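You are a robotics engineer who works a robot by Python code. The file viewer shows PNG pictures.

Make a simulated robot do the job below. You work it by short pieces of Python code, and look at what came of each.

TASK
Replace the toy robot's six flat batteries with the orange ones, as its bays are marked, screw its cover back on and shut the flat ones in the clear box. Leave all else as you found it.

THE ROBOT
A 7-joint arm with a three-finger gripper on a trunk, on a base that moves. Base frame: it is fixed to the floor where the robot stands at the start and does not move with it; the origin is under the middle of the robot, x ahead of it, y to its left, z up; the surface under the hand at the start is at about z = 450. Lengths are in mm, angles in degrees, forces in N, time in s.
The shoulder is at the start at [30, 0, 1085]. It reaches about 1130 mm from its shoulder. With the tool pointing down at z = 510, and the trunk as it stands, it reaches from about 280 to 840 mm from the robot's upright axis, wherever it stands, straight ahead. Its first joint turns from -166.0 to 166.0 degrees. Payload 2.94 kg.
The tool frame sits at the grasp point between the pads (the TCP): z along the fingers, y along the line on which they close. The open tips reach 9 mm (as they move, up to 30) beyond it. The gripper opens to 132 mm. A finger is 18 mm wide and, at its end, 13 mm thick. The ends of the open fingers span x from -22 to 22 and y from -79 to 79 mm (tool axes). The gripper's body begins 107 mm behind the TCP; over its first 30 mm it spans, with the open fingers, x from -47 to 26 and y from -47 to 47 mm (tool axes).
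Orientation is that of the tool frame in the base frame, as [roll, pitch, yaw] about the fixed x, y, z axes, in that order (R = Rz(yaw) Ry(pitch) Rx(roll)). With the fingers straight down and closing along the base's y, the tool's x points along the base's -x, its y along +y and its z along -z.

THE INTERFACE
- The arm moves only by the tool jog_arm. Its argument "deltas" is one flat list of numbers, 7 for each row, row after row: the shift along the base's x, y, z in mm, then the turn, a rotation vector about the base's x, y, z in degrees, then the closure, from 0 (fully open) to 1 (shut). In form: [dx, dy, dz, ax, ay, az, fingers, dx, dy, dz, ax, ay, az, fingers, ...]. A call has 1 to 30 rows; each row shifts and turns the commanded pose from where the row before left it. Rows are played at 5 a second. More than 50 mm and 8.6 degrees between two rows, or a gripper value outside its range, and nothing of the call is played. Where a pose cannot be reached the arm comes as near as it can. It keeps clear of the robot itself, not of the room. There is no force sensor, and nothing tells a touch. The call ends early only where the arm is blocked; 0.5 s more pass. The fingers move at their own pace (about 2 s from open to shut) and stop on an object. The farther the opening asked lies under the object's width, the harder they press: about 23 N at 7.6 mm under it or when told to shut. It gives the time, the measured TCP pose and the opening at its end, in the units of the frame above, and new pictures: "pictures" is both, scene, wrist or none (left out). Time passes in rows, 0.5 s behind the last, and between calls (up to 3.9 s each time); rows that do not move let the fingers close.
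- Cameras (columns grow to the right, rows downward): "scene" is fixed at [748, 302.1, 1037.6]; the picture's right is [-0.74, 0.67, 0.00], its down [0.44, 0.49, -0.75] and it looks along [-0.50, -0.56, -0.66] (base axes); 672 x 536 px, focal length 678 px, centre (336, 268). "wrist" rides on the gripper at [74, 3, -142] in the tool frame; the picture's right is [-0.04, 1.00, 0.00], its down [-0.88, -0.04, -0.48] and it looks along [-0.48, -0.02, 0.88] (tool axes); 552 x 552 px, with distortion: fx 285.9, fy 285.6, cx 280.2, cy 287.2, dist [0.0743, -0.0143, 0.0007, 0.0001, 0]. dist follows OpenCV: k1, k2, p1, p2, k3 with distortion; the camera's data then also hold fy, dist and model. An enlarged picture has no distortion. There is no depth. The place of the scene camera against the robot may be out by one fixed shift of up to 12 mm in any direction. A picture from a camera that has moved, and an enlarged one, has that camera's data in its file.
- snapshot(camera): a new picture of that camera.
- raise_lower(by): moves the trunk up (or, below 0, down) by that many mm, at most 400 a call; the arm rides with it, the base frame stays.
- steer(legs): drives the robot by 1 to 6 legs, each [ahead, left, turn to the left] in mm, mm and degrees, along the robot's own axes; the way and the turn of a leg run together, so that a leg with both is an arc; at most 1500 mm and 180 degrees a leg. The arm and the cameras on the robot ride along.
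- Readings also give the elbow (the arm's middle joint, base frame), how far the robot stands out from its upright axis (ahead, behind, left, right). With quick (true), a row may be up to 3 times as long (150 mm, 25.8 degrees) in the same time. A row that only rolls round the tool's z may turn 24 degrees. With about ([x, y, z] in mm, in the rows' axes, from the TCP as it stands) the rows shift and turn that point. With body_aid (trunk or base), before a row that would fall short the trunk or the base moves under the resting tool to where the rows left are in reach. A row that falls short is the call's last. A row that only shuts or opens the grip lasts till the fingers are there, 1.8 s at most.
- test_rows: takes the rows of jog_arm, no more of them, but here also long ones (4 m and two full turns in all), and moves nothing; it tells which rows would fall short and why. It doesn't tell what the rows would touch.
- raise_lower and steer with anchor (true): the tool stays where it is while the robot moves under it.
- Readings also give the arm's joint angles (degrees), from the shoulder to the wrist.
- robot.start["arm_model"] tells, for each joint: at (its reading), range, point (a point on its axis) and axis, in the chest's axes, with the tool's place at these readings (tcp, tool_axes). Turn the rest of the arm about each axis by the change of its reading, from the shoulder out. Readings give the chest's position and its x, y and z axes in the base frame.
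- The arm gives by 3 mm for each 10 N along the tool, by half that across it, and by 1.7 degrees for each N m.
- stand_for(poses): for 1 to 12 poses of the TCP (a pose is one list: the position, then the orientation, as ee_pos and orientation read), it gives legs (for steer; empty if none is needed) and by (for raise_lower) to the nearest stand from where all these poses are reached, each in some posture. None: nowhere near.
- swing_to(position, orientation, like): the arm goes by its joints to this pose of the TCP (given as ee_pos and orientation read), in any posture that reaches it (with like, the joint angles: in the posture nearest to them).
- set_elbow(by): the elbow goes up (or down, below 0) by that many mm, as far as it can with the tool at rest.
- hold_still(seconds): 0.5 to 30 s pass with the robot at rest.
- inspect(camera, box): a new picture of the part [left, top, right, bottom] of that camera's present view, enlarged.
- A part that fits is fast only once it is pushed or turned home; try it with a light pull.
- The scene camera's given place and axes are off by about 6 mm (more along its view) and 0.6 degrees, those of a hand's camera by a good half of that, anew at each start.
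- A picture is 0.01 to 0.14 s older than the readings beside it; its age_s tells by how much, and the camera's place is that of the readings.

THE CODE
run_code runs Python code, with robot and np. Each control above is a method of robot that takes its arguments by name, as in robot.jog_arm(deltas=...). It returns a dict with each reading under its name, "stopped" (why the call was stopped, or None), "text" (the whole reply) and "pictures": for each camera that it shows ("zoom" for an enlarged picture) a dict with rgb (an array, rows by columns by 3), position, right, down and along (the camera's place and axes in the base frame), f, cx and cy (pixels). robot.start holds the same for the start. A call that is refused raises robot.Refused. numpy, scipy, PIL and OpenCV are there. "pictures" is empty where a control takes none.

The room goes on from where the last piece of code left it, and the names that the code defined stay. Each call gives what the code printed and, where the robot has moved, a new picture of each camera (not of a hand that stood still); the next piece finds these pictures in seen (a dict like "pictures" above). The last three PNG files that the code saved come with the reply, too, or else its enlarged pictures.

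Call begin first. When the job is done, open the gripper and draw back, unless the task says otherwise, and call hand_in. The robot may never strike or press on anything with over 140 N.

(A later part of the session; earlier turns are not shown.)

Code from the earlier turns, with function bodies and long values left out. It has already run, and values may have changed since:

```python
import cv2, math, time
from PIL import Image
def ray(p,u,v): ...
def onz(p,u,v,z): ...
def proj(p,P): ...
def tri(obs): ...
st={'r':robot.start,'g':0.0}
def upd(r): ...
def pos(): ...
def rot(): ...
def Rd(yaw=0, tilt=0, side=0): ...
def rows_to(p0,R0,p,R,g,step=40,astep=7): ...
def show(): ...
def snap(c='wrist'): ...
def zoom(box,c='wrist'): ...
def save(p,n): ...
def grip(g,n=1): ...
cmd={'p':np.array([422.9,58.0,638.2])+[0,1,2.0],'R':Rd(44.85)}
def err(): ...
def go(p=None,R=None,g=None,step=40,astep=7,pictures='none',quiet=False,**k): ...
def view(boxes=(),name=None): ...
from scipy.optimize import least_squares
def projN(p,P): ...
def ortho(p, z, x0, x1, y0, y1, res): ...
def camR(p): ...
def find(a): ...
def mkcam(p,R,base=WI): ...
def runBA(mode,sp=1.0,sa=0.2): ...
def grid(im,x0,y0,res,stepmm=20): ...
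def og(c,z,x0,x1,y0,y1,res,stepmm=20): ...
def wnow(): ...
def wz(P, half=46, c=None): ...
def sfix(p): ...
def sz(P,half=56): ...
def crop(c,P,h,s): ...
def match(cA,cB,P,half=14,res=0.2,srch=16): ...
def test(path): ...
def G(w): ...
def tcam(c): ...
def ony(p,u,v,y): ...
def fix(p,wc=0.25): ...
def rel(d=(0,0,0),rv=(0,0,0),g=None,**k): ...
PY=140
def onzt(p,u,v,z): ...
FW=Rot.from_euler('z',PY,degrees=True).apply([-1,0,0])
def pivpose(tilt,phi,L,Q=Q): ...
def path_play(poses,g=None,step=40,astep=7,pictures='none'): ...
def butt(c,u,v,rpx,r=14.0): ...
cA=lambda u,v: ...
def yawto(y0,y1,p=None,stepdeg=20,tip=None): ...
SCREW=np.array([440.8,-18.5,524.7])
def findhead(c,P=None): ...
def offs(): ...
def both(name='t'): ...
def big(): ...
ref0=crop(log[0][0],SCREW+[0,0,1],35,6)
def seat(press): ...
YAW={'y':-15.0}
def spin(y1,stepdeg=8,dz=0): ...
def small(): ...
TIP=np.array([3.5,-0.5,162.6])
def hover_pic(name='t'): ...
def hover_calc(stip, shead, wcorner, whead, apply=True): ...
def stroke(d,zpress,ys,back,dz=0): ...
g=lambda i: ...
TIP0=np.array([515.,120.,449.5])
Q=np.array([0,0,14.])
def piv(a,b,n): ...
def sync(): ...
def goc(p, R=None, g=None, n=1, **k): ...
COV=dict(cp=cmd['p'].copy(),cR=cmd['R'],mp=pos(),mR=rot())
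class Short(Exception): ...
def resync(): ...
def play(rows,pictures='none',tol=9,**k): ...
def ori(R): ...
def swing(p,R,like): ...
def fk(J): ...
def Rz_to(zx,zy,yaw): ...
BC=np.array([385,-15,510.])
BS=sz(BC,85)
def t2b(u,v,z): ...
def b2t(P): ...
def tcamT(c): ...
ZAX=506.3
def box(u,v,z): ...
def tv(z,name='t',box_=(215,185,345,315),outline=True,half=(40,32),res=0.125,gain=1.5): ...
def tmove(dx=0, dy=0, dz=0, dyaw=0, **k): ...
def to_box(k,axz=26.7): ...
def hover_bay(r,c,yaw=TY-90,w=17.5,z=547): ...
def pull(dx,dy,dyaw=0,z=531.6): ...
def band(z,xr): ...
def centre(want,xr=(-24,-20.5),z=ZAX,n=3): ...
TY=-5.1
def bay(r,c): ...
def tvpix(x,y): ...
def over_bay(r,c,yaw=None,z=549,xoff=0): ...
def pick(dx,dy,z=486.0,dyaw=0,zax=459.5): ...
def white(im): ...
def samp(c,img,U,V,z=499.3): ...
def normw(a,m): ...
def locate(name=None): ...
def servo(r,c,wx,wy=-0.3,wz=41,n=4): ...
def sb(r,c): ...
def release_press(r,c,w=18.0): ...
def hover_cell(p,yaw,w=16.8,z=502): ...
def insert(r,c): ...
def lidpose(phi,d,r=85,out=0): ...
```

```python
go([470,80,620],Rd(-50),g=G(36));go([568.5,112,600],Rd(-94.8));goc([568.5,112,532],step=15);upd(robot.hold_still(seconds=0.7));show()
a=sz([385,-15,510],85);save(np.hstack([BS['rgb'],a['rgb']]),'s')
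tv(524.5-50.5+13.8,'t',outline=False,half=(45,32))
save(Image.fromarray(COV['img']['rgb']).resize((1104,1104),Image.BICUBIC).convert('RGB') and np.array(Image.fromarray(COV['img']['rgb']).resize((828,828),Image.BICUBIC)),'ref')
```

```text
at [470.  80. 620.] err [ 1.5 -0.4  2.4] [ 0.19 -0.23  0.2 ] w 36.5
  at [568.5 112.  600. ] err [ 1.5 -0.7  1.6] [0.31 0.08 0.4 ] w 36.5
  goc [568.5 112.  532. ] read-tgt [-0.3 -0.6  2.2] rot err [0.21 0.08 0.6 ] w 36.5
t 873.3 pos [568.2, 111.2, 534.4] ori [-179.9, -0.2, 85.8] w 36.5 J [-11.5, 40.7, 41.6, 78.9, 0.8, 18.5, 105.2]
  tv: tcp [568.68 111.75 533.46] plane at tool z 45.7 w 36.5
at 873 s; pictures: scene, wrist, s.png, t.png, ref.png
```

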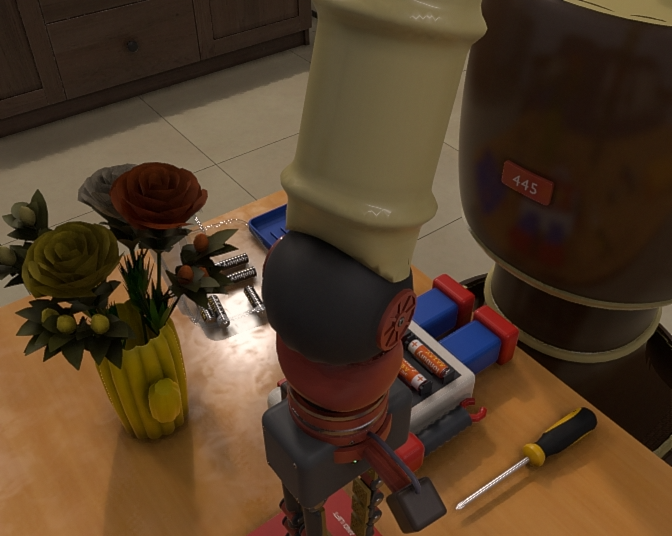

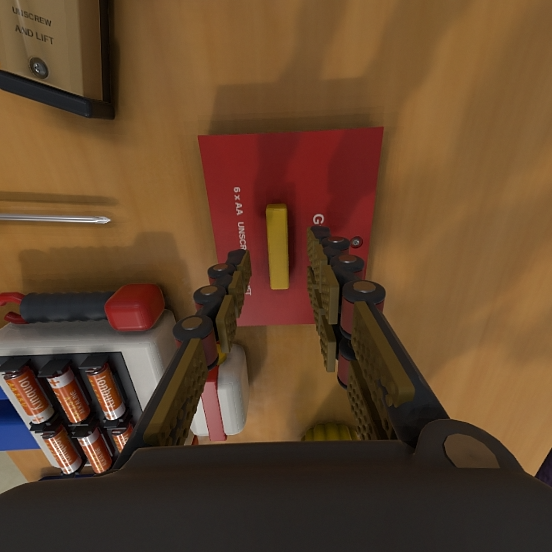

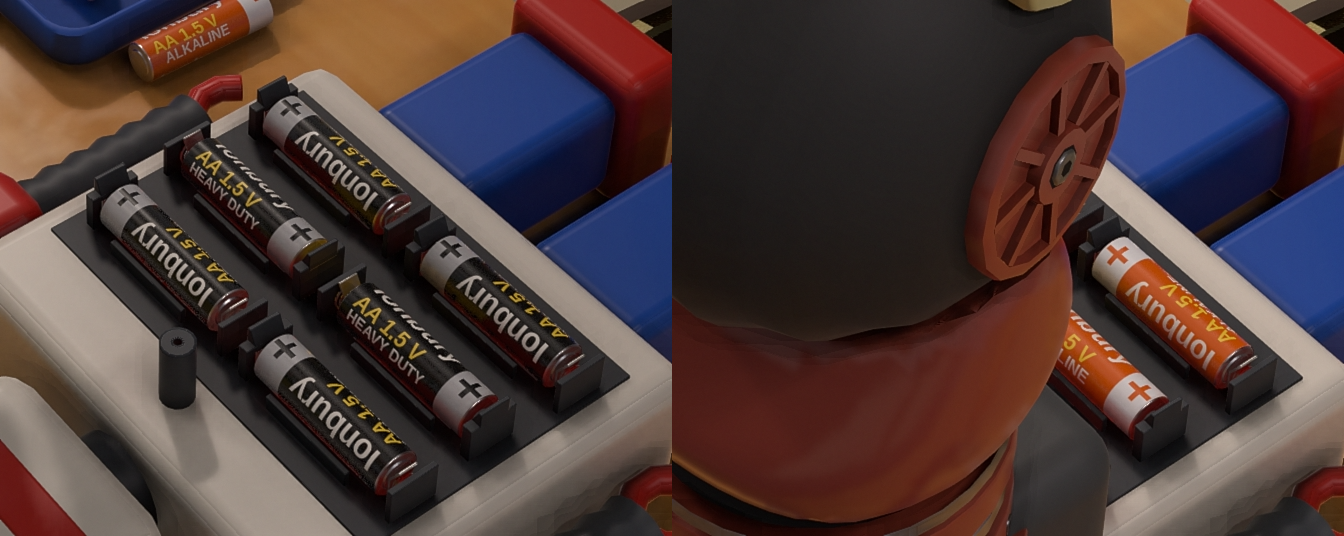

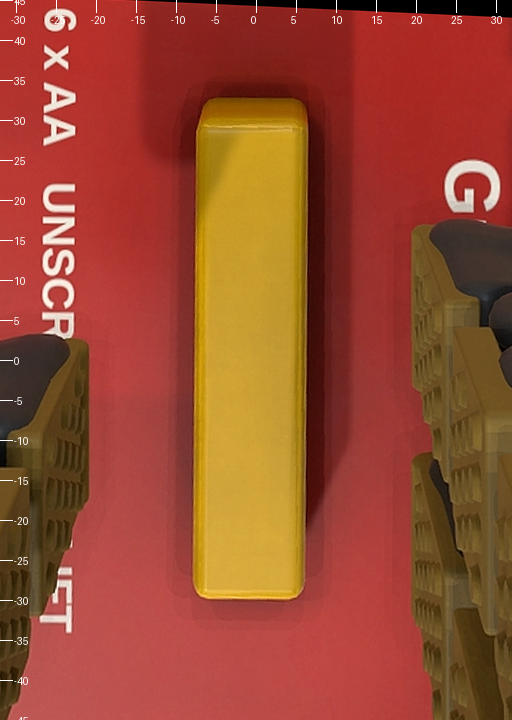

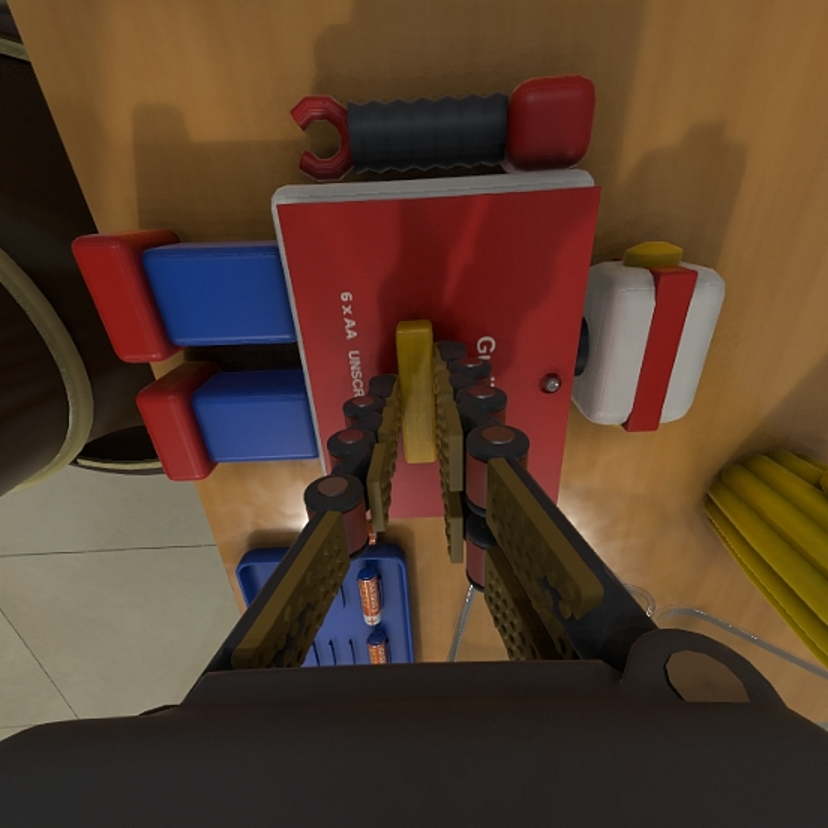

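```python
pc=cmd['p'].copy();Rc=cmd['R']
go([568,112,600]);go([480,280,640]);a=sz([385,-15,510],85)
save(np.hstack([BS['rgb'],a['rgb']]),'s');save(cv2.convertScaleAbs(cv2.addWeighted(BS['rgb'],0.5,np.roll(a['rgb'],(-1,-1),(0,1)),0.5,0),alpha=1.6),'s2')
go([568,112,600]);go(pc,Rc,step=15);upd(robot.hold_still(seconds=0.7));tv(524.5-50.5+13.8,'t',outline=False,half=(45,32))
```

```text
at [568. 112. 600.] err [2.2 0.  0.6] [ 0.2  -0.02  0.5 ] w 36.5
  at [480. 280. 640.] err [1.9 1.3 2.6] [ 0.09 -0.11  0.5 ] w 36.5
  at [568. 112. 600.] err [-1.2  2.9  1.6] [0.21 0.08 0.5 ] w 36.5
  at [567.54 111.36 531.76] err [0.96 0.84 2.64] [0.11 0.09 0.5 ] w 36.5
  tv: tcp [568.07 110.81 534.35] plane at tool z 46.5 w 36.5
at 879 s; pictures: scene, wrist, s.png, s2.png, t.png
```

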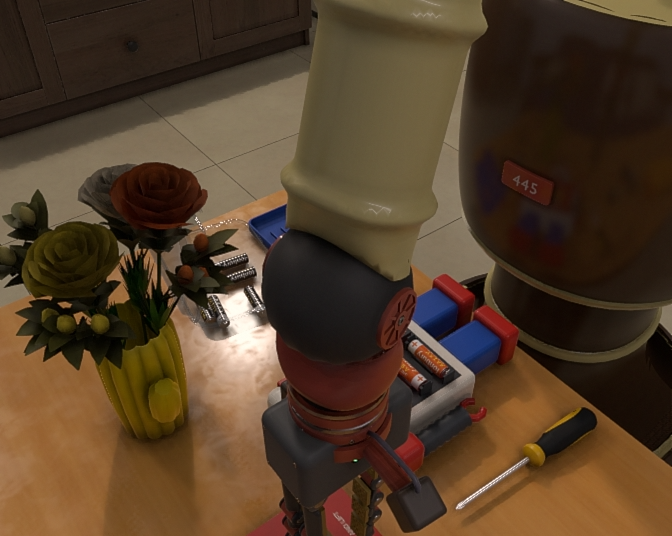

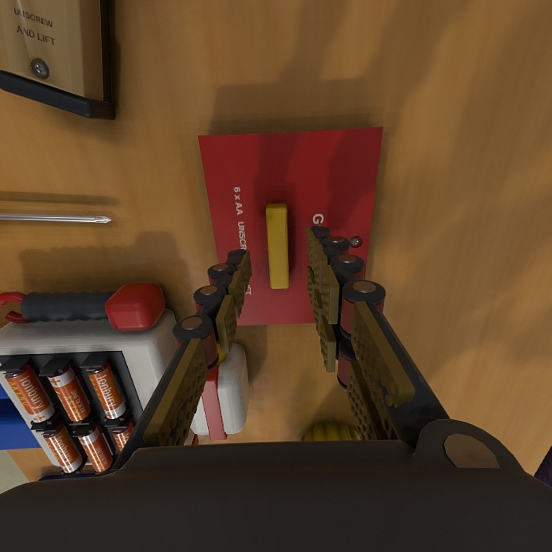

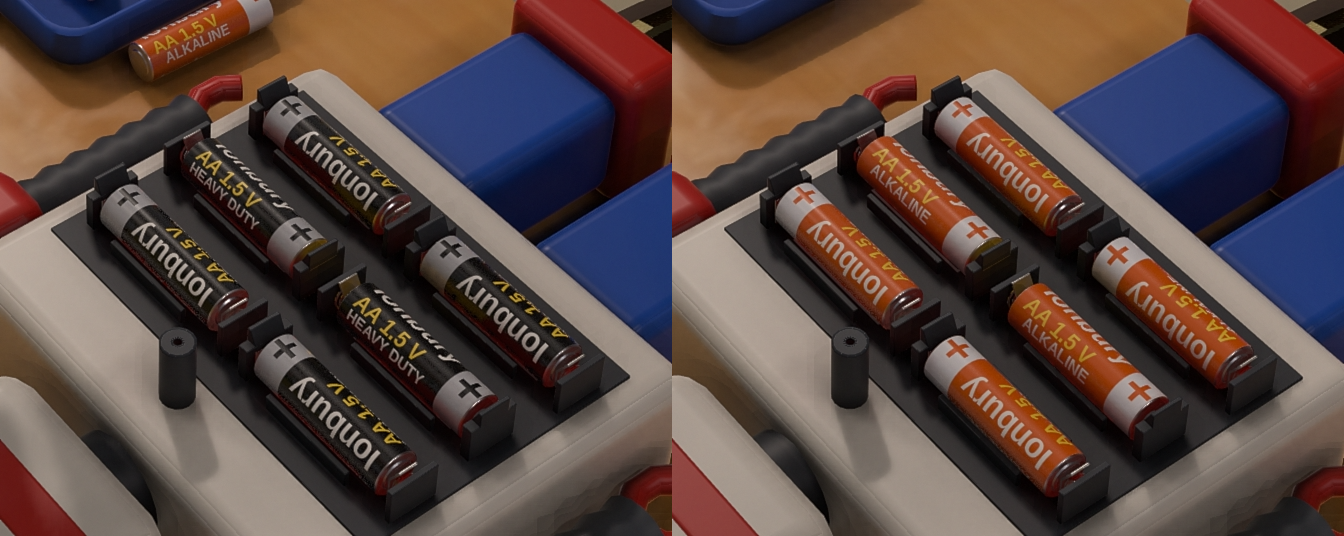

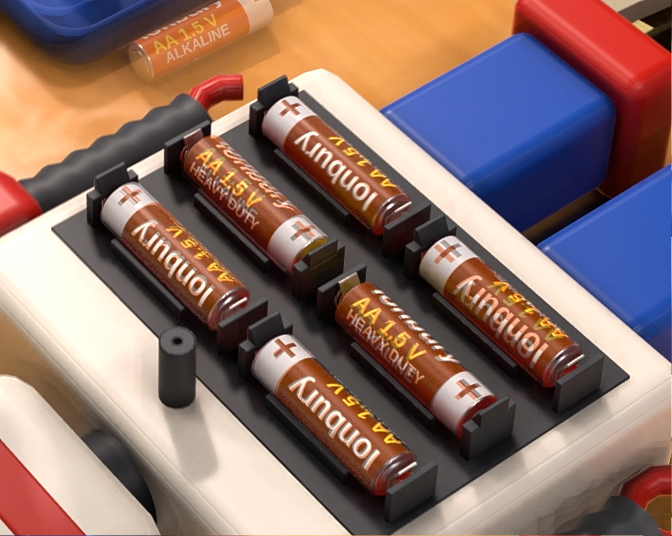

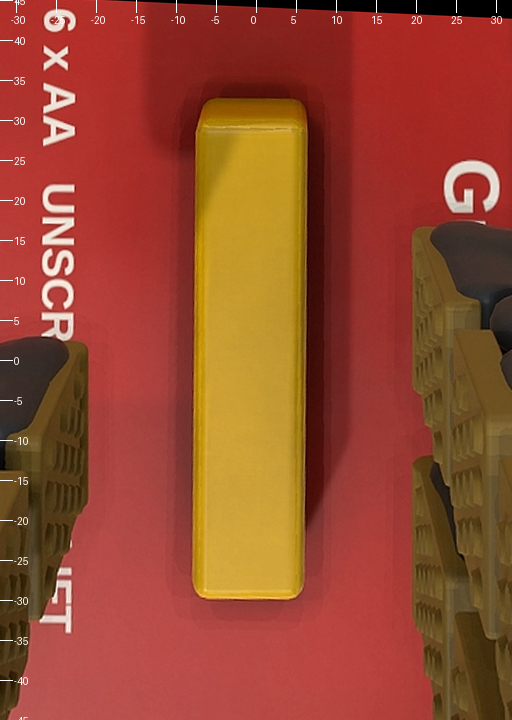

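```python
tmove(0,-0.4,506.2-pos()[2],-0.4,step=6);print(grip(1.0,3),pos());tmove(0,0,20,step=5);go([565,110,615],step=20);go([470,50,615],step=20);go([384,-15,612],step=20);goc([383.3,-15.4,585],step=6);upd(robot.hold_still(seconds=0.7));show()
C0=COV['img']
def matchs(cA,cB,P,Pb=None,half=9,res=0.25,srch=7):
    Pb=P if Pb is None else Pb
    a=ortho(cA,P[2],P[0]-half,P[0]+half,P[1]-half,P[1]+half,res)[0].astype(np.float32)
    b=ortho(cB,Pb[2],Pb[0]-half-srch,Pb[0]+half+srch,Pb[1]-half-srch,Pb[1]+half+srch,res)[0].astype(np.float32)
    def g(i):
        i=cv2.GaussianBlur(np.log(i+15),(0,0),2.0);return np.dstack([cv2.Sobel(i[...,k],cv2.CV_32F,dx,1-dx) for k in (0,2) for dx in (0,1)])
    m=cv2.matchTemplate(g(b),g(a),cv2.TM_CCOEFF_NORMED);_,s,_,(j,i)=cv2.minMaxLoc(m)
    di=dj=0
    if 0<i<m.shape[0]-1 and 0<j<m.shape[1]-1:
        di=(m[i-1,j]-m[i+1,j])/(2*(m[i-1,j]-2*m[i,j]+m[i+1,j]));dj=(m[i,j-1]-m[i,j+1])/(2*(m[i,j-1]-2*m[i,j]+m[i,j+1]))
    return np.array(Pb)+[(i+di)*res-srch,(j+dj)*res-srch,0],s
TOYP=[onz(C0,u/1.5,v/1.5,z) for u,v,z in [(318,135,480),(515,88,488),(590,85,488),(152,255,490),(158,340,490),(198,382,490),(90,243,497),(692,272,500),(650,420,503),(175,470,497),(715,290,495),(350,108,482)]]
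COVP=[onz(C0,u/1.5,v/1.5,524.5) for u,v in [(346,305),(350,335),(353,365),(486,345),(551,383)]]
def fit(A,B,w):
    A=np.array(A)[:,:2];B=np.array(B)[:,:2];c=np.array([383.,-15.4])
    f=lambda x:((A-c)@np.array([[np.cos(x[2]/57.3),np.sin(x[2]/57.3)],[-np.sin(x[2]/57.3),np.cos(x[2]/57.3)]])+c+x[:2]-B)
    r=least_squares(lambda x:(f(x)*np.array(w)[:,None]).ravel(),np.zeros(3),loss='soft_l1',f_scale=0.3);return r.x,np.linalg.norm(f(r.x),axis=1)
def cover_off(v=True):
    c=wnow();M=[matchs(C0,c,P) for P in TOYP];ok=[i for i,m in enumerate(M) if m[1]>0.6]
    xt,rt=fit([TOYP[i] for i in ok],[M[i][0] for i in ok],[M[i][1] for i in ok])
    T=lambda P:c['tp']+c['tR'].apply(C0['tR'].inv().apply(P-C0['tp']))
    N=[matchs(C0,c,P,T(P),half=7,srch=4) for P in COVP[:4]];xc,rc=fit(COVP[:4],[n[0] for n in N],[1]*4)
    if v: print('  toy',xt,rt,'\n  cover',xc,rc,[round(n[1],2) for n in N],'height',round(N[0][0][2]-524.5,1))
    return xt-xc
print(cover_off());save(sz([400,-15,520],130),'s')
```

```text
at [567.14 111.39 503.36] err [0.16 0.01 2.64] [0.12 0.19 0.4 ] w 36.5
14.0 [567.4 112.4 504.4]
  at [567.14 111.39 523.36] err [-0.64  0.51  2.04] [ 0.3  -0.03  0.4 ] w 14.0
  at [565. 110. 615.] err [ 2.  -0.6  1.6] [ 0.49 -0.14  0.3 ] w 14.0
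  at [470.  50. 615.] err [ 0.6 -0.7  3.6] [ 0.3  -0.03  0.3 ] w 14.0
  at [384. -15. 612.] err [2.1 2.1 1.9] [0.21 0.08 0.3 ] w 14.0
  goc [383.3 -15.4 585. ] read-tgt [0.9 1.2 0. ] rot err [ 0.2  -0.02  0.3 ] w 14.0
t 891.0 pos [384.2, -14.2, 585.3] ori [180.0, -0.2, 85.1] w 14.0 J [2.7, 17.3, 54.9, 105.5, 4.6, 2.2, 87.5]
  toy [-0.79 -0.97 -0.23] [0.1  0.29 0.07 0.06 0.29 0.83 3.47 0.03 0.25 0.09 0.09] 
  cover [ 0.16 -2.02  0.16] [0.13 0.12 0.13 0.4 ] [0.98, 0.96, 0.93, 0.94] height 30.0
[-0.94  1.05 -0.39]
at 891 s; pictures: scene, wrist, s.png
```

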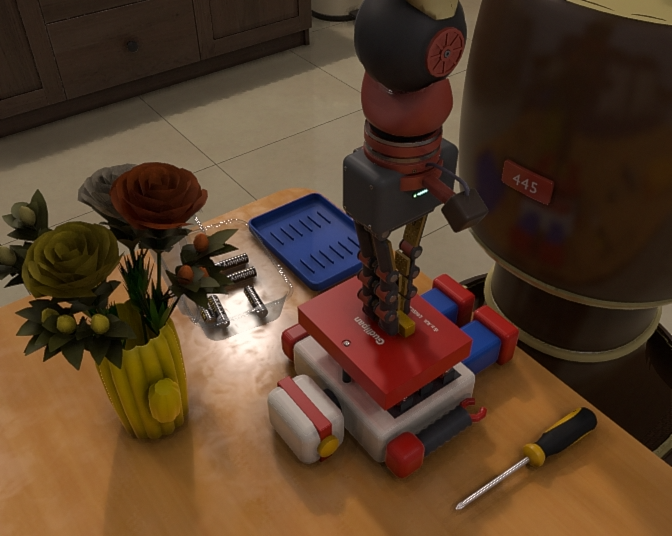

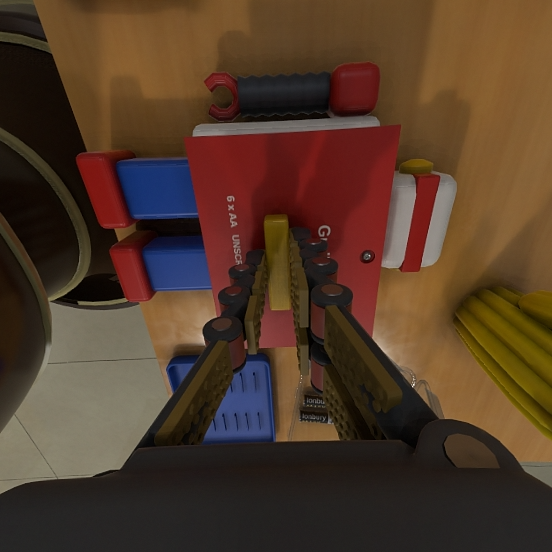

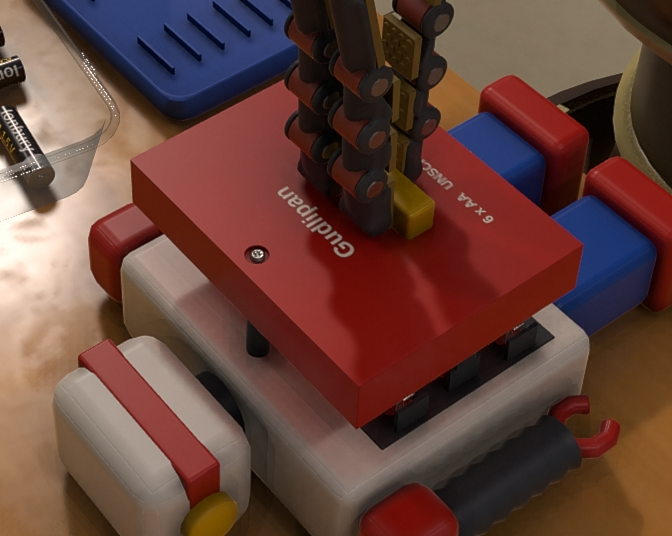

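```python
import inspect as _i
print(pos(), cmd['p'])
```

```text
[384.2 -14.2 585.3] [381.7  -14.44 583.08]
at 891 s; pictures: none, as the robot has not moved
```

```python
rel([-0.94,1.05,-10],[0,0,-0.39],step=4)
upd(robot.hold_still(seconds=0.7))
d=cover_off();print(d,pos())
```

```text
at [380.76 -13.39 573.08] err [ 0.74 -1.01  2.82] [ 0.28 -0.23  0.09] w 14.0
  toy [-0.38  0.14 -0.23] [0.37 0.4  0.49 0.59 0.38 1.05 3.14 0.63 0.96 0.85 0.28] 
  cover [-0.86 -0.14 -0.31] [0.14 0.11 0.15 0.39] [0.98, 0.96, 0.93, 0.94] height 20.9
[0.48 0.28 0.08] [381.9 -14.4 576. ]
at 893 s; pictures: scene, wrist
```

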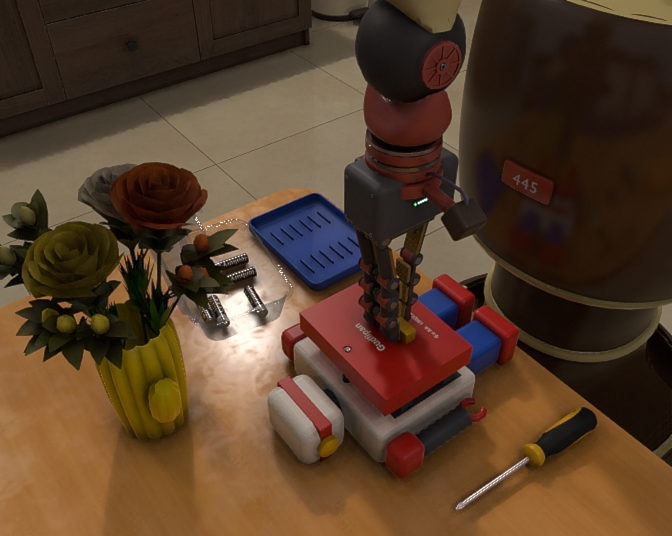

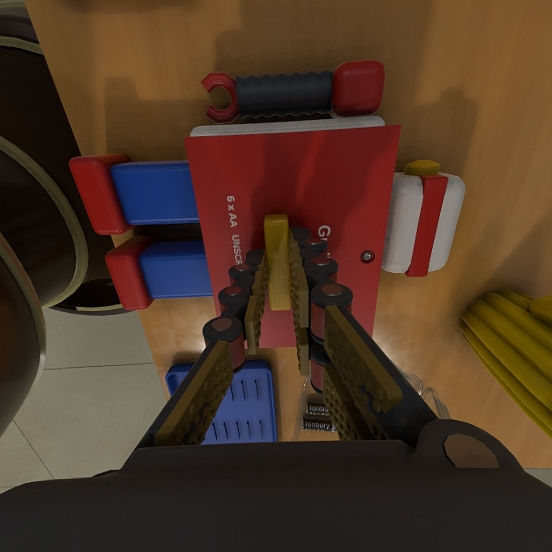

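```python
rel([0.45,0.28,-8],[0,0,0.05],step=3)
upd(robot.hold_still(seconds=0.7))
d=cover_off();print(d,pos())
s=sz([390,-15,520],90) ;save(s,'a')
```

```text
at [381.21 -13.11 565.08] err [ 2.29 -0.59  2.92] [ 0.38 -0.24  0.24] w 14.0
  toy [-0.11  0.13 -0.32] [0.1  0.12 0.1  0.08 0.2  0.82 1.36 0.07 0.16 0.27 0.08] 
  cover [ 0.74  0.13 -0.4 ] [0.14 0.1  0.16 0.39] [0.98, 0.96, 0.93, 0.94] height 12.1
[-0.85 -0.    0.08] [383.4 -13.8 568. ]
at 894 s; pictures: scene, wrist, a.png
```

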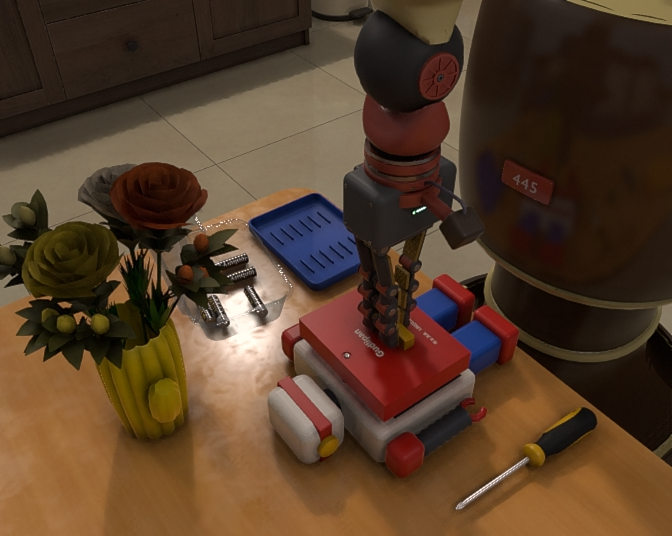

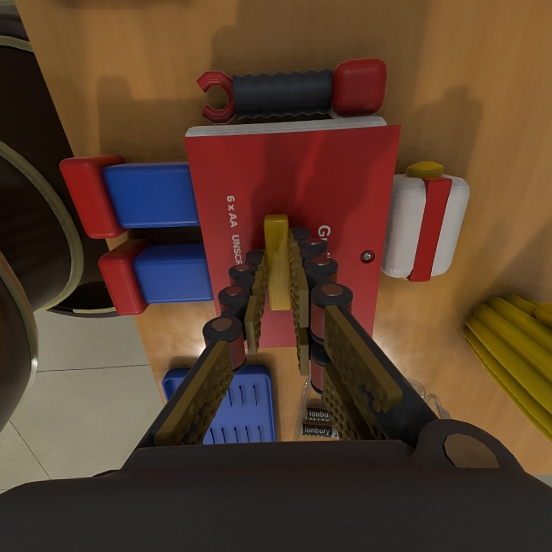

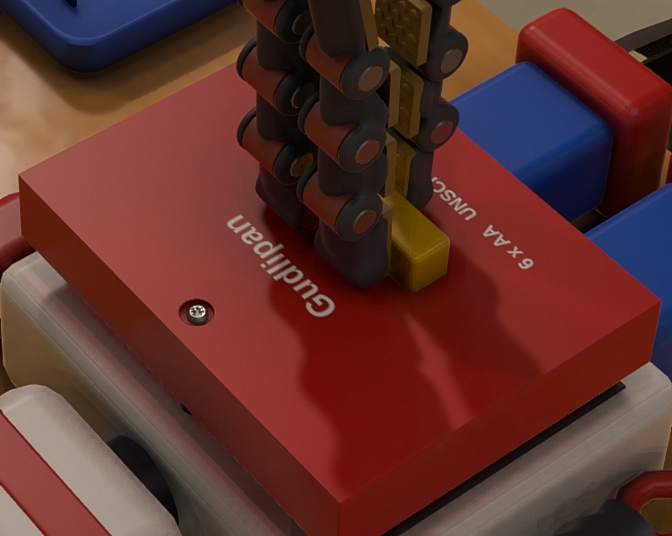

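```python
rel([-0.7,0,-5],step=2.5)
upd(robot.hold_still(seconds=0.7))
d=cover_off();print(d,pos())
s=sz([390,-15,520],90) ;save(s,'a')
```

```text
at [380.51 -13.11 560.08] err [1.39 0.51 1.52] [ 0.39 -0.14  0.24] w 14.0
  toy [-1.61  0.45 -0.21] [0.18 0.27 0.14 0.25 0.11 0.58 1.04 0.25 0.28 0.6  0.19] 
  cover [-1.03  1.32 -0.29] [0.14 0.11 0.15 0.39] [0.98, 0.96, 0.93, 0.94] height 7.4
[-0.58 -0.87  0.08] [382.  -12.6 561.7]
at 896 s; pictures: scene, wrist, a.png
```

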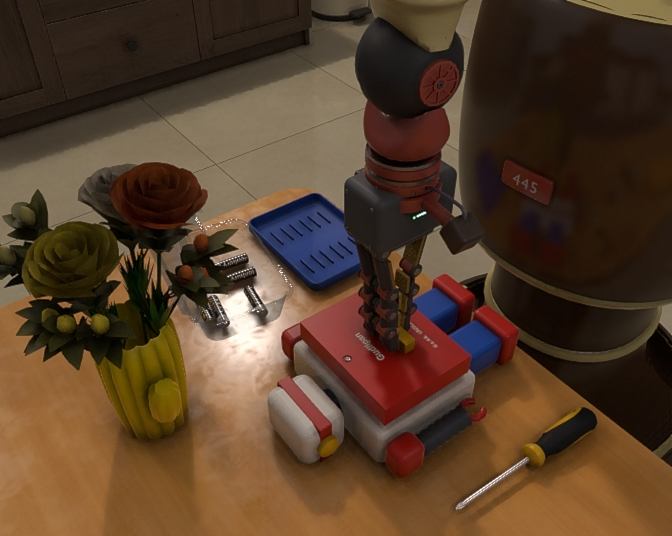

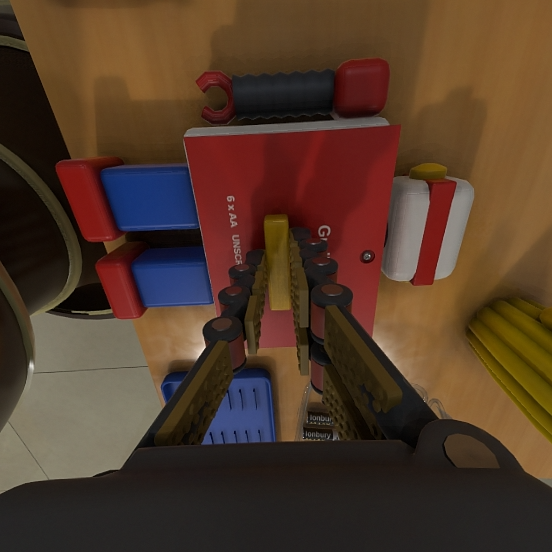

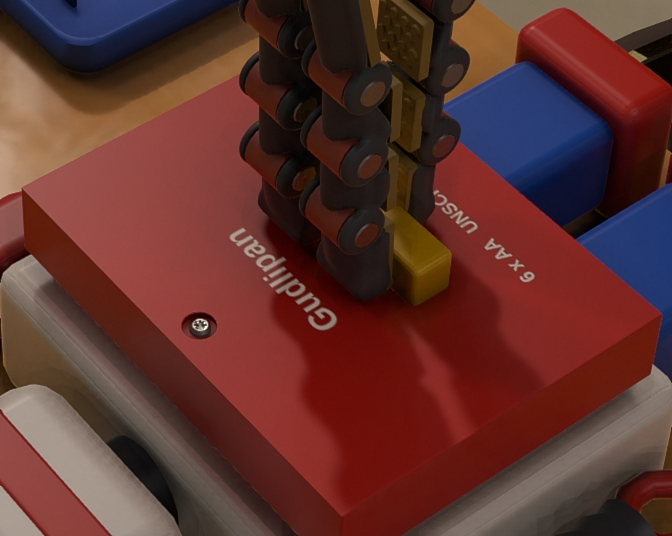

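```python
rel([-0.5,-0.7,0],step=2.5)
rel([0,0,-3.5],step=2)
upd(robot.hold_still(seconds=0.7))
d=cover_off();print(d,pos())
s=sz([390,-15,520],90) ;save(s,'a')
```

```text
at [380.01 -13.81 560.08] err [1.09 1.21 1.92] [ 0.38 -0.24  0.24] w 14.0
  at [380.01 -13.81 556.58] err [2.39 0.41 2.62] [ 0.47 -0.35  0.04] w 14.0
  toy [-2.3   0.26  0.01] [0.17 0.13 0.35 0.32 0.38 0.1  0.3  0.53 0.56 0.66 0.33 0.11] 
  cover [-2.58  0.74 -0.39] [0.14 0.1  0.17 0.38] [0.98, 0.96, 0.93, 0.94] height 1.7
[ 0.28 -0.49  0.39] [382.3 -13.3 559.2]
at 898 s; pictures: scene, wrist, a.png
```

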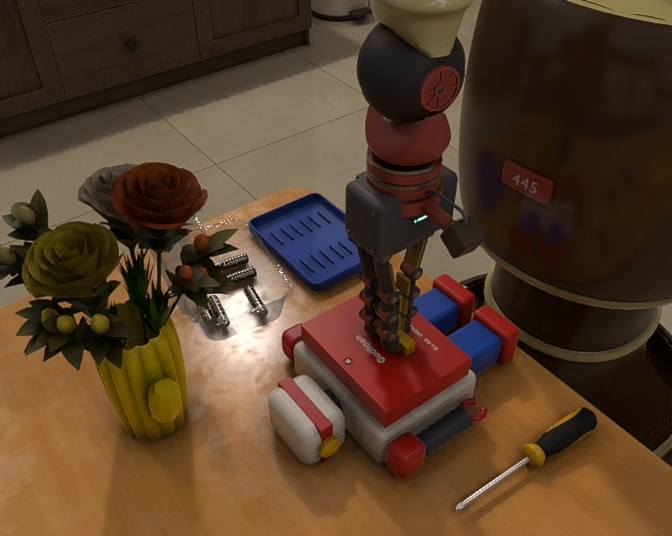

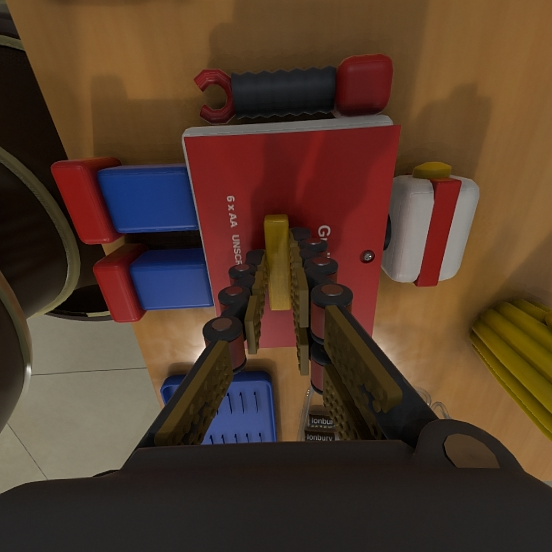

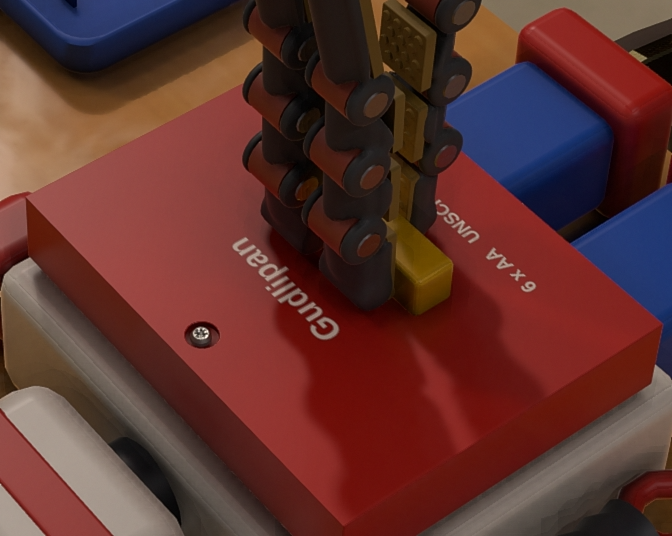

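```python
rel([0.2,-0.3,-2.5],[0,0,0.3],step=1.5)
upd(robot.hold_still(seconds=0.7))
d=cover_off();print(d,pos())
s=sz([390,-15,520],90) ;save(s,'a')
print(COV.keys())
```

```text
at [380.21 -14.11 554.08] err [1.99 1.81 3.22] [ 0.27 -0.33  0.24] w 14.0
  toy [-1.94  0.55 -0.  ] [0.12 0.25 0.42 0.43 0.47 0.13 0.97 0.52 0.56 0.58 0.33 0.18] 
  cover [-2.56  0.69 -0.04] [0.14 0.12 0.16 0.38] [0.98, 0.96, 0.93, 0.94] height -0.6
[ 0.62 -0.14  0.04] [382.3 -12.2 557.4]
dict_keys(['cp', 'cR', 'mp', 'mR', 'img', 'put'])
at 900 s; pictures: scene, wrist, a.png
```

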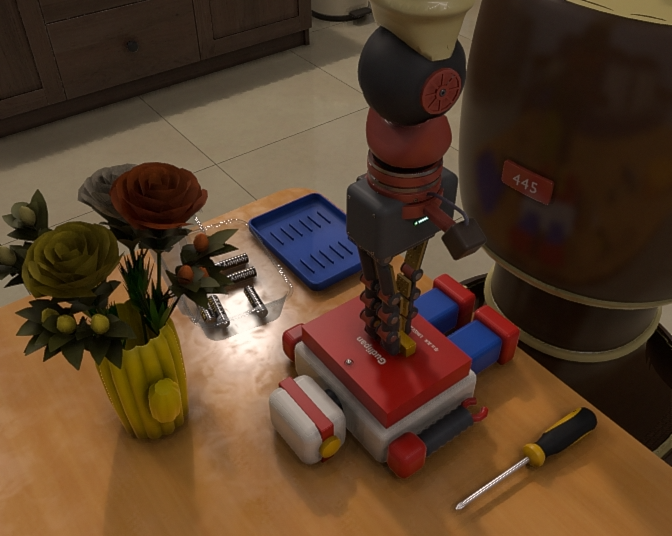

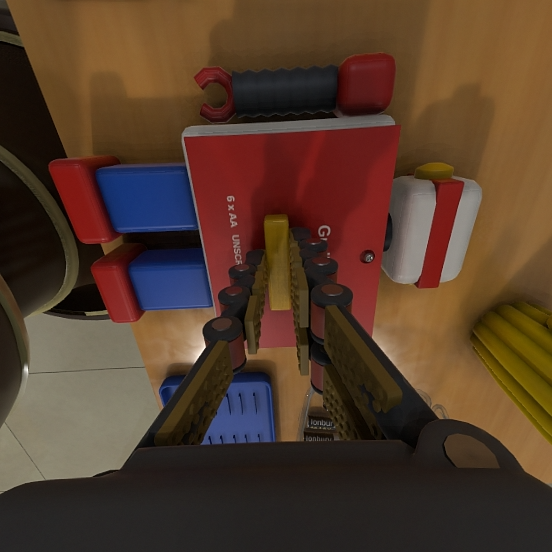

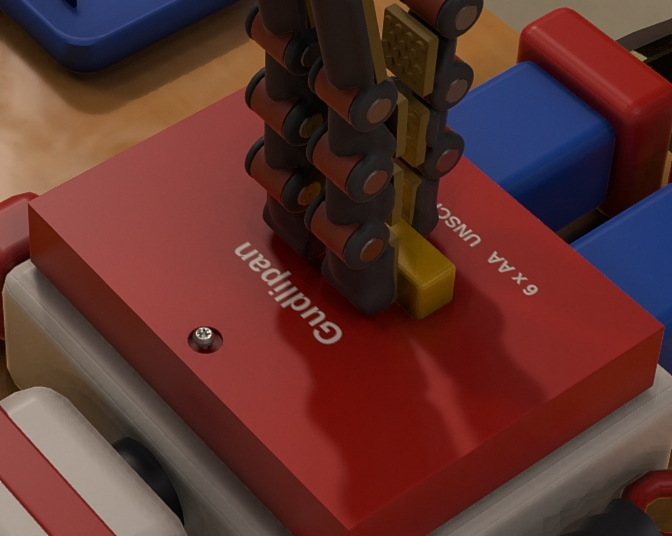

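```python
s0=sz([441,-19,525],30)
rel([0.3,0,-1.8],step=1)
upd(robot.hold_still(seconds=0.7))
d=cover_off();print(d,pos())
s=sz([441,-19,525],30) ;save(np.hstack([s0['rgb'],s['rgb']]),'a')
c=wnow();save(np.hstack([C0['rgb'],c['rgb']]),'b')
```

```text
at [380.51 -14.11 552.28] err [-0.21  1.21  2.12] [ 0.28 -0.23  0.24] w 14.0
  toy [-1.8   0.27  0.11] [0.15 0.14 0.21 0.28 0.32 0.34 1.67 0.4  0.4  0.16 0.12 0.07] 
  cover [-1.33 -0.01  0.07] [0.14 0.12 0.15 0.41] [0.98, 0.96, 0.93, 0.94] height -2.0
[-0.47  0.28  0.04] [380.8 -12.5 554.4]
at 901 s; pictures: scene, wrist, a.png, b.png
```

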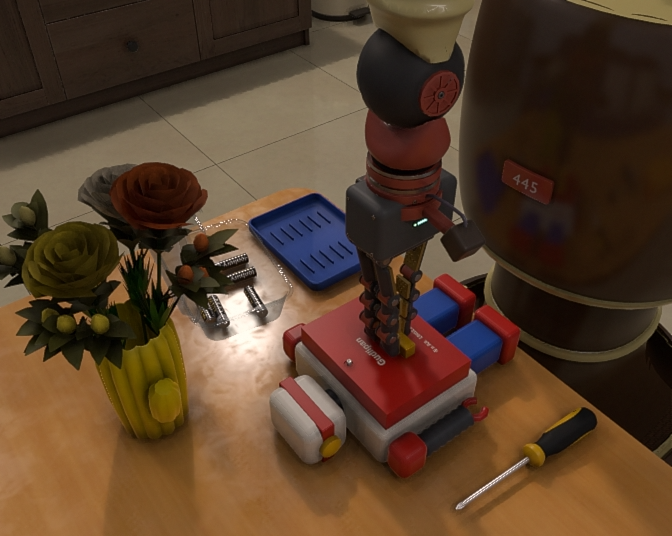

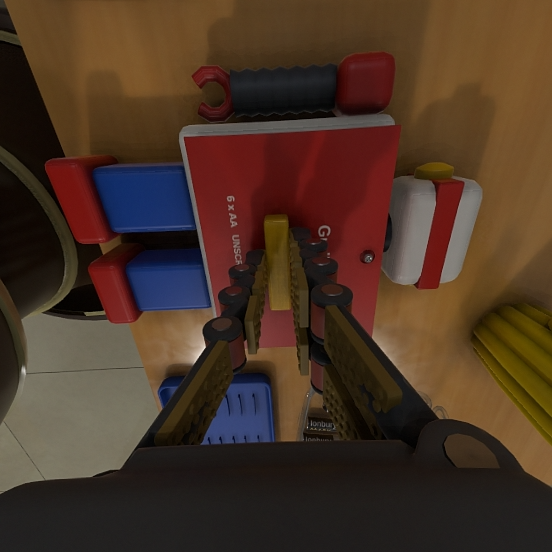

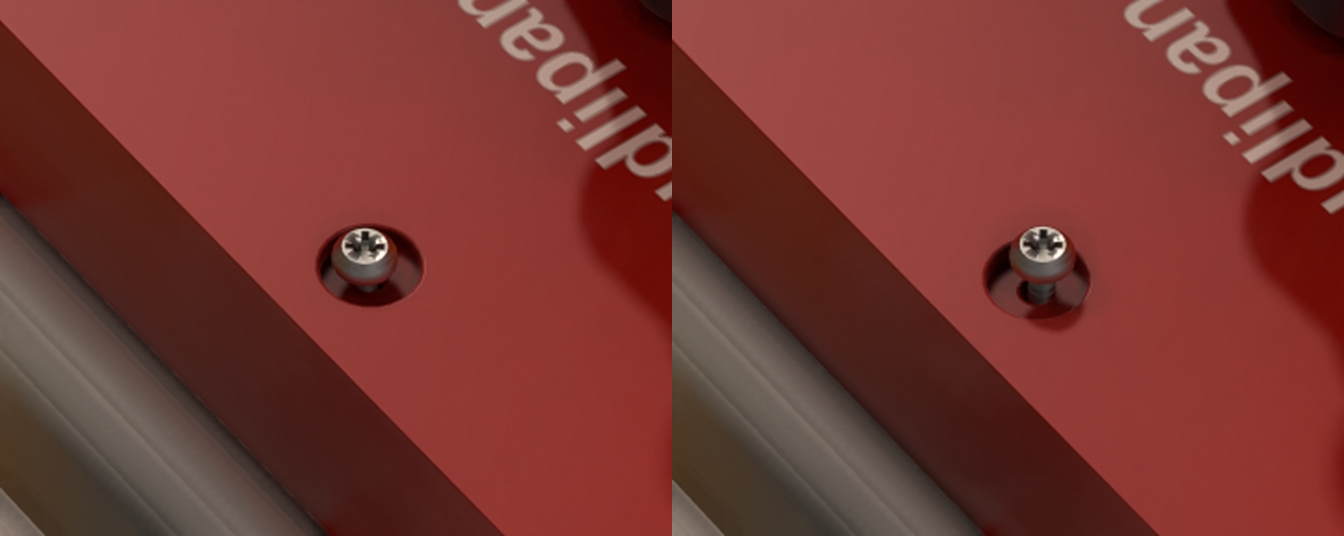

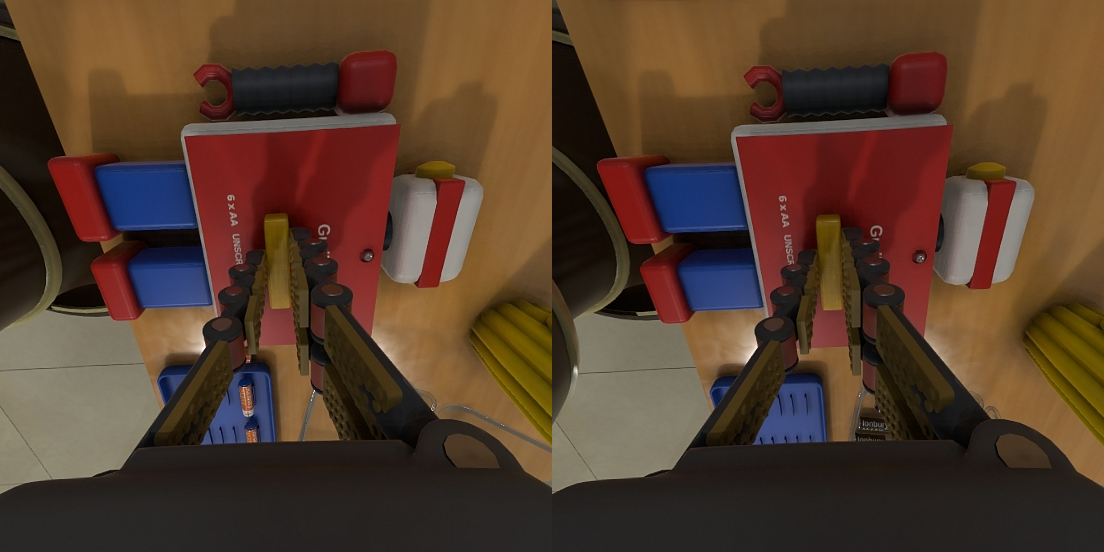

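```python
s0=sz([441,-19,525],30)
print(grip(G(34),2))
upd(robot.hold_still(seconds=0.6))
s1=sz([441,-19,525],30)
rel([0,0,45],step=15)
s=sz([441,-19,525],30) ;save(np.hstack([s0['rgb'],s['rgb']]),'a')
s=sz([390,-15,520],100) ;save(s,'b')
print(type(ref0), ref0.keys() if isinstance(ref0,dict) else ref0.shape)
```

```text
33.8
  at [380.51 -14.11 597.28] err [2.29 1.01 2.02] [ 0.29 -0.13  0.34] w 34.4
<class 'numpy.ndarray'> (420, 420, 3)
at 904 s; pictures: scene, wrist, a.png, b.png
```

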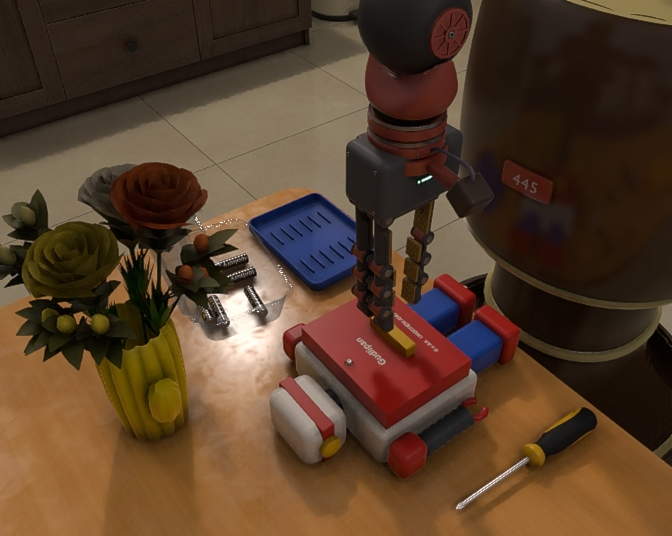

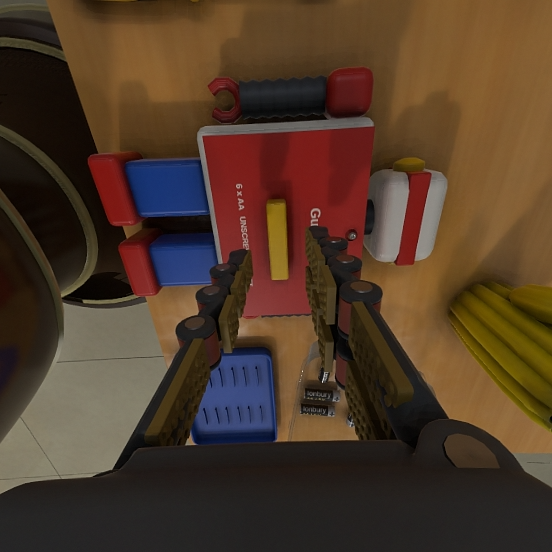

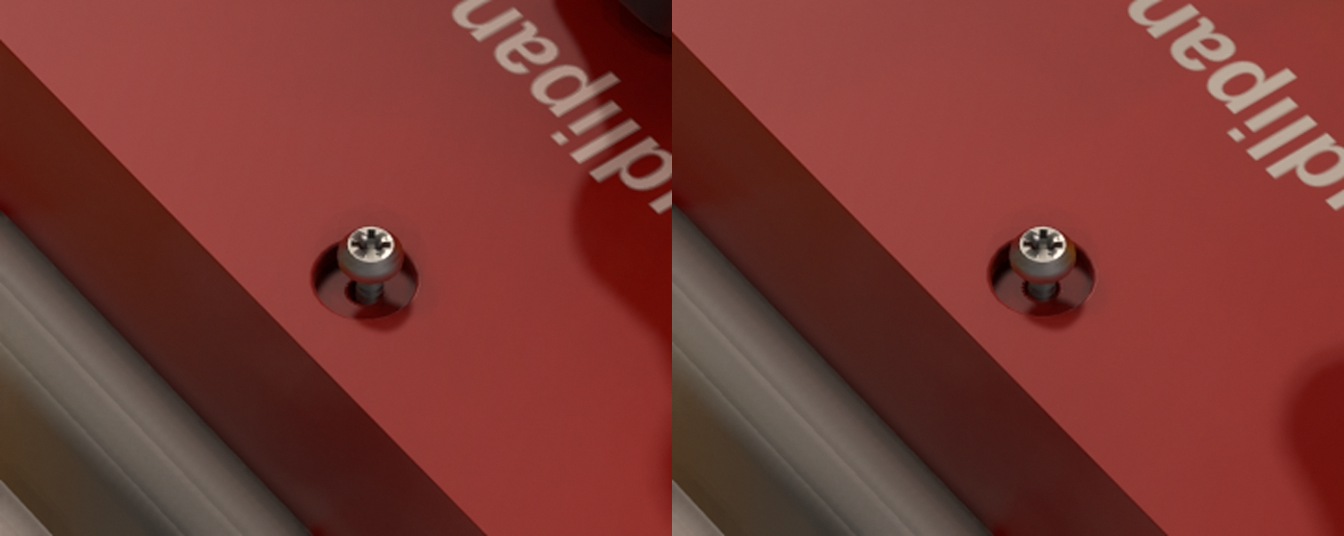

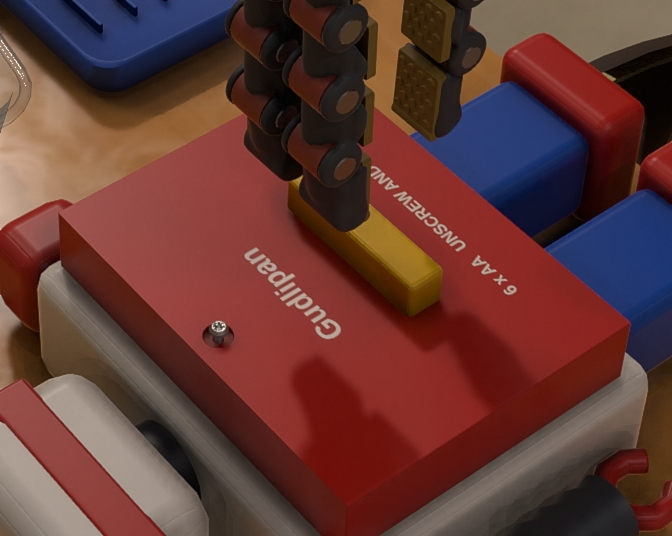

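```python
print(SCREW,TIP,TIP0,PY,FW,Q,YAW)
s=sz([441,-19,530]);a=crop(s,[440.8,-18.5,524.7],35,6)
print(a.shape)
save(np.hstack([ref0,cv2.resize(a,(420,420))]),'a')
```

```text
[440.8 -18.5 528.8] [ -0.96  -0.89 161.75] [515.  120.  449.5] 140 [ 0.77 -0.64  0.  ] [ 0.  0. 14.] {'y': 90}
(420, 420, 3)
at 904 s; pictures: a.png
```

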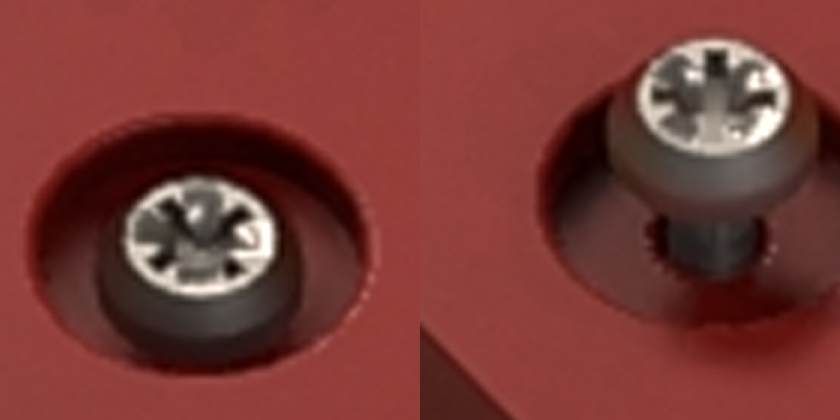

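```python
u0,v0=projN(s,[440.8,-18.5,524.7])
H=onz(s,u0+(293-210)/6,v0+(95-210)/6,528.5);print(H)
SCREW=H.copy()
WELL=onz(s,u0+(288-210)/6,v0+(195-210)/6,524.5);print(WELL)
rel([0,0,40])
test([([300,120,620],Rd(-50)),([287,163.8,560],Rd(-8))])
go([300,120,630],Rd(-50),G(50))
go([287,163.8,560],Rd(-8))
c=wnow();save(og(c,463.5,230,470,110,215,0.3),'a')
print(st['r']['text'])
```

```text
[438.39 -17.71 528.5 ]
[438.65 -17.56 524.5 ]
  at [380.51 -14.11 637.28] err [ 3.09 -0.19  2.72] [ 0.29 -0.13  0.34] w 34.4
2 every row is in reach
  at [300. 120. 630.] err [-0.1  1.4  0.9] [ 0.35 -0.1   0.1 ] w 50.5
  at [287.  163.8 560. ] err [ 1.3  0.2 -0.8] [0.14 0.28 0.3 ] w 49.9
time_s: 909.1
ee_pos: [288.3, 164.0, 559.2]
orientation: [179.9, -0.3, 172.3]
grip_width: 49.9
joint angles: [-32.2, 13.6, 60.7, 108.0, -5.8, -2.4, 45.7]
elbow: [267.8, 147.0, 1243.6]
joints allow a turn about the tool's z of: [130.0, -360.0]
trunk travel left (down, up): [-70.0, 470.0]
robot x, y, heading: [-1.8, -1.7, -0.0]
stands out: [372.0, 270.0, 270.0, 270.0]
chest position: [2.9, 1.9, 1006.5]
chest axes: [[1.0, 0.0, -0.0029], [0.0, 1.0, -0.0023], [0.0029, 0.0023, 1.0]]
at 909 s; pictures: scene, wrist, a.png
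```

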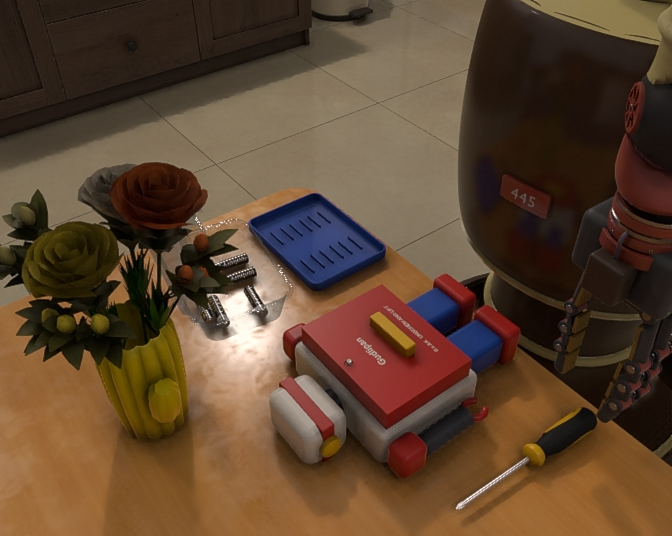

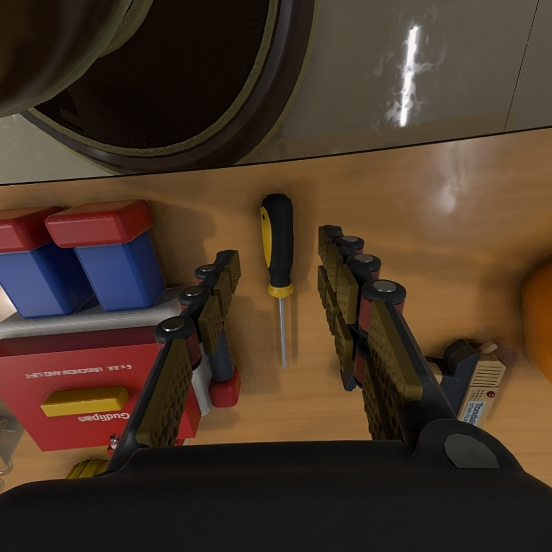

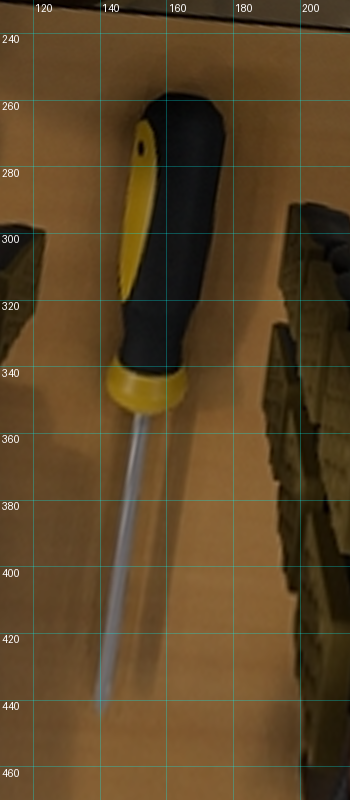

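```python
goc([287.5,161.8,515],Rd(-8))
c=wnow();save(og(c,463.5,230,470,110,215,0.3),'a')
goc([287.5,161.8,482],Rd(-8),step=12)
print(pos())
```

```text
goc [287.5 161.8 515. ] read-tgt [ 1.8 -1.1 -0.5] rot err [0.03 0.2  0.2 ] w 49.9
  goc [287.5 161.8 482. ] read-tgt [ 0.4 -0.4  1.5] rot err [0.03 0.2  0.2 ] w 50.4
[287.9 161.4 483.5]
at 912 s; pictures: scene, wrist, a.png
```

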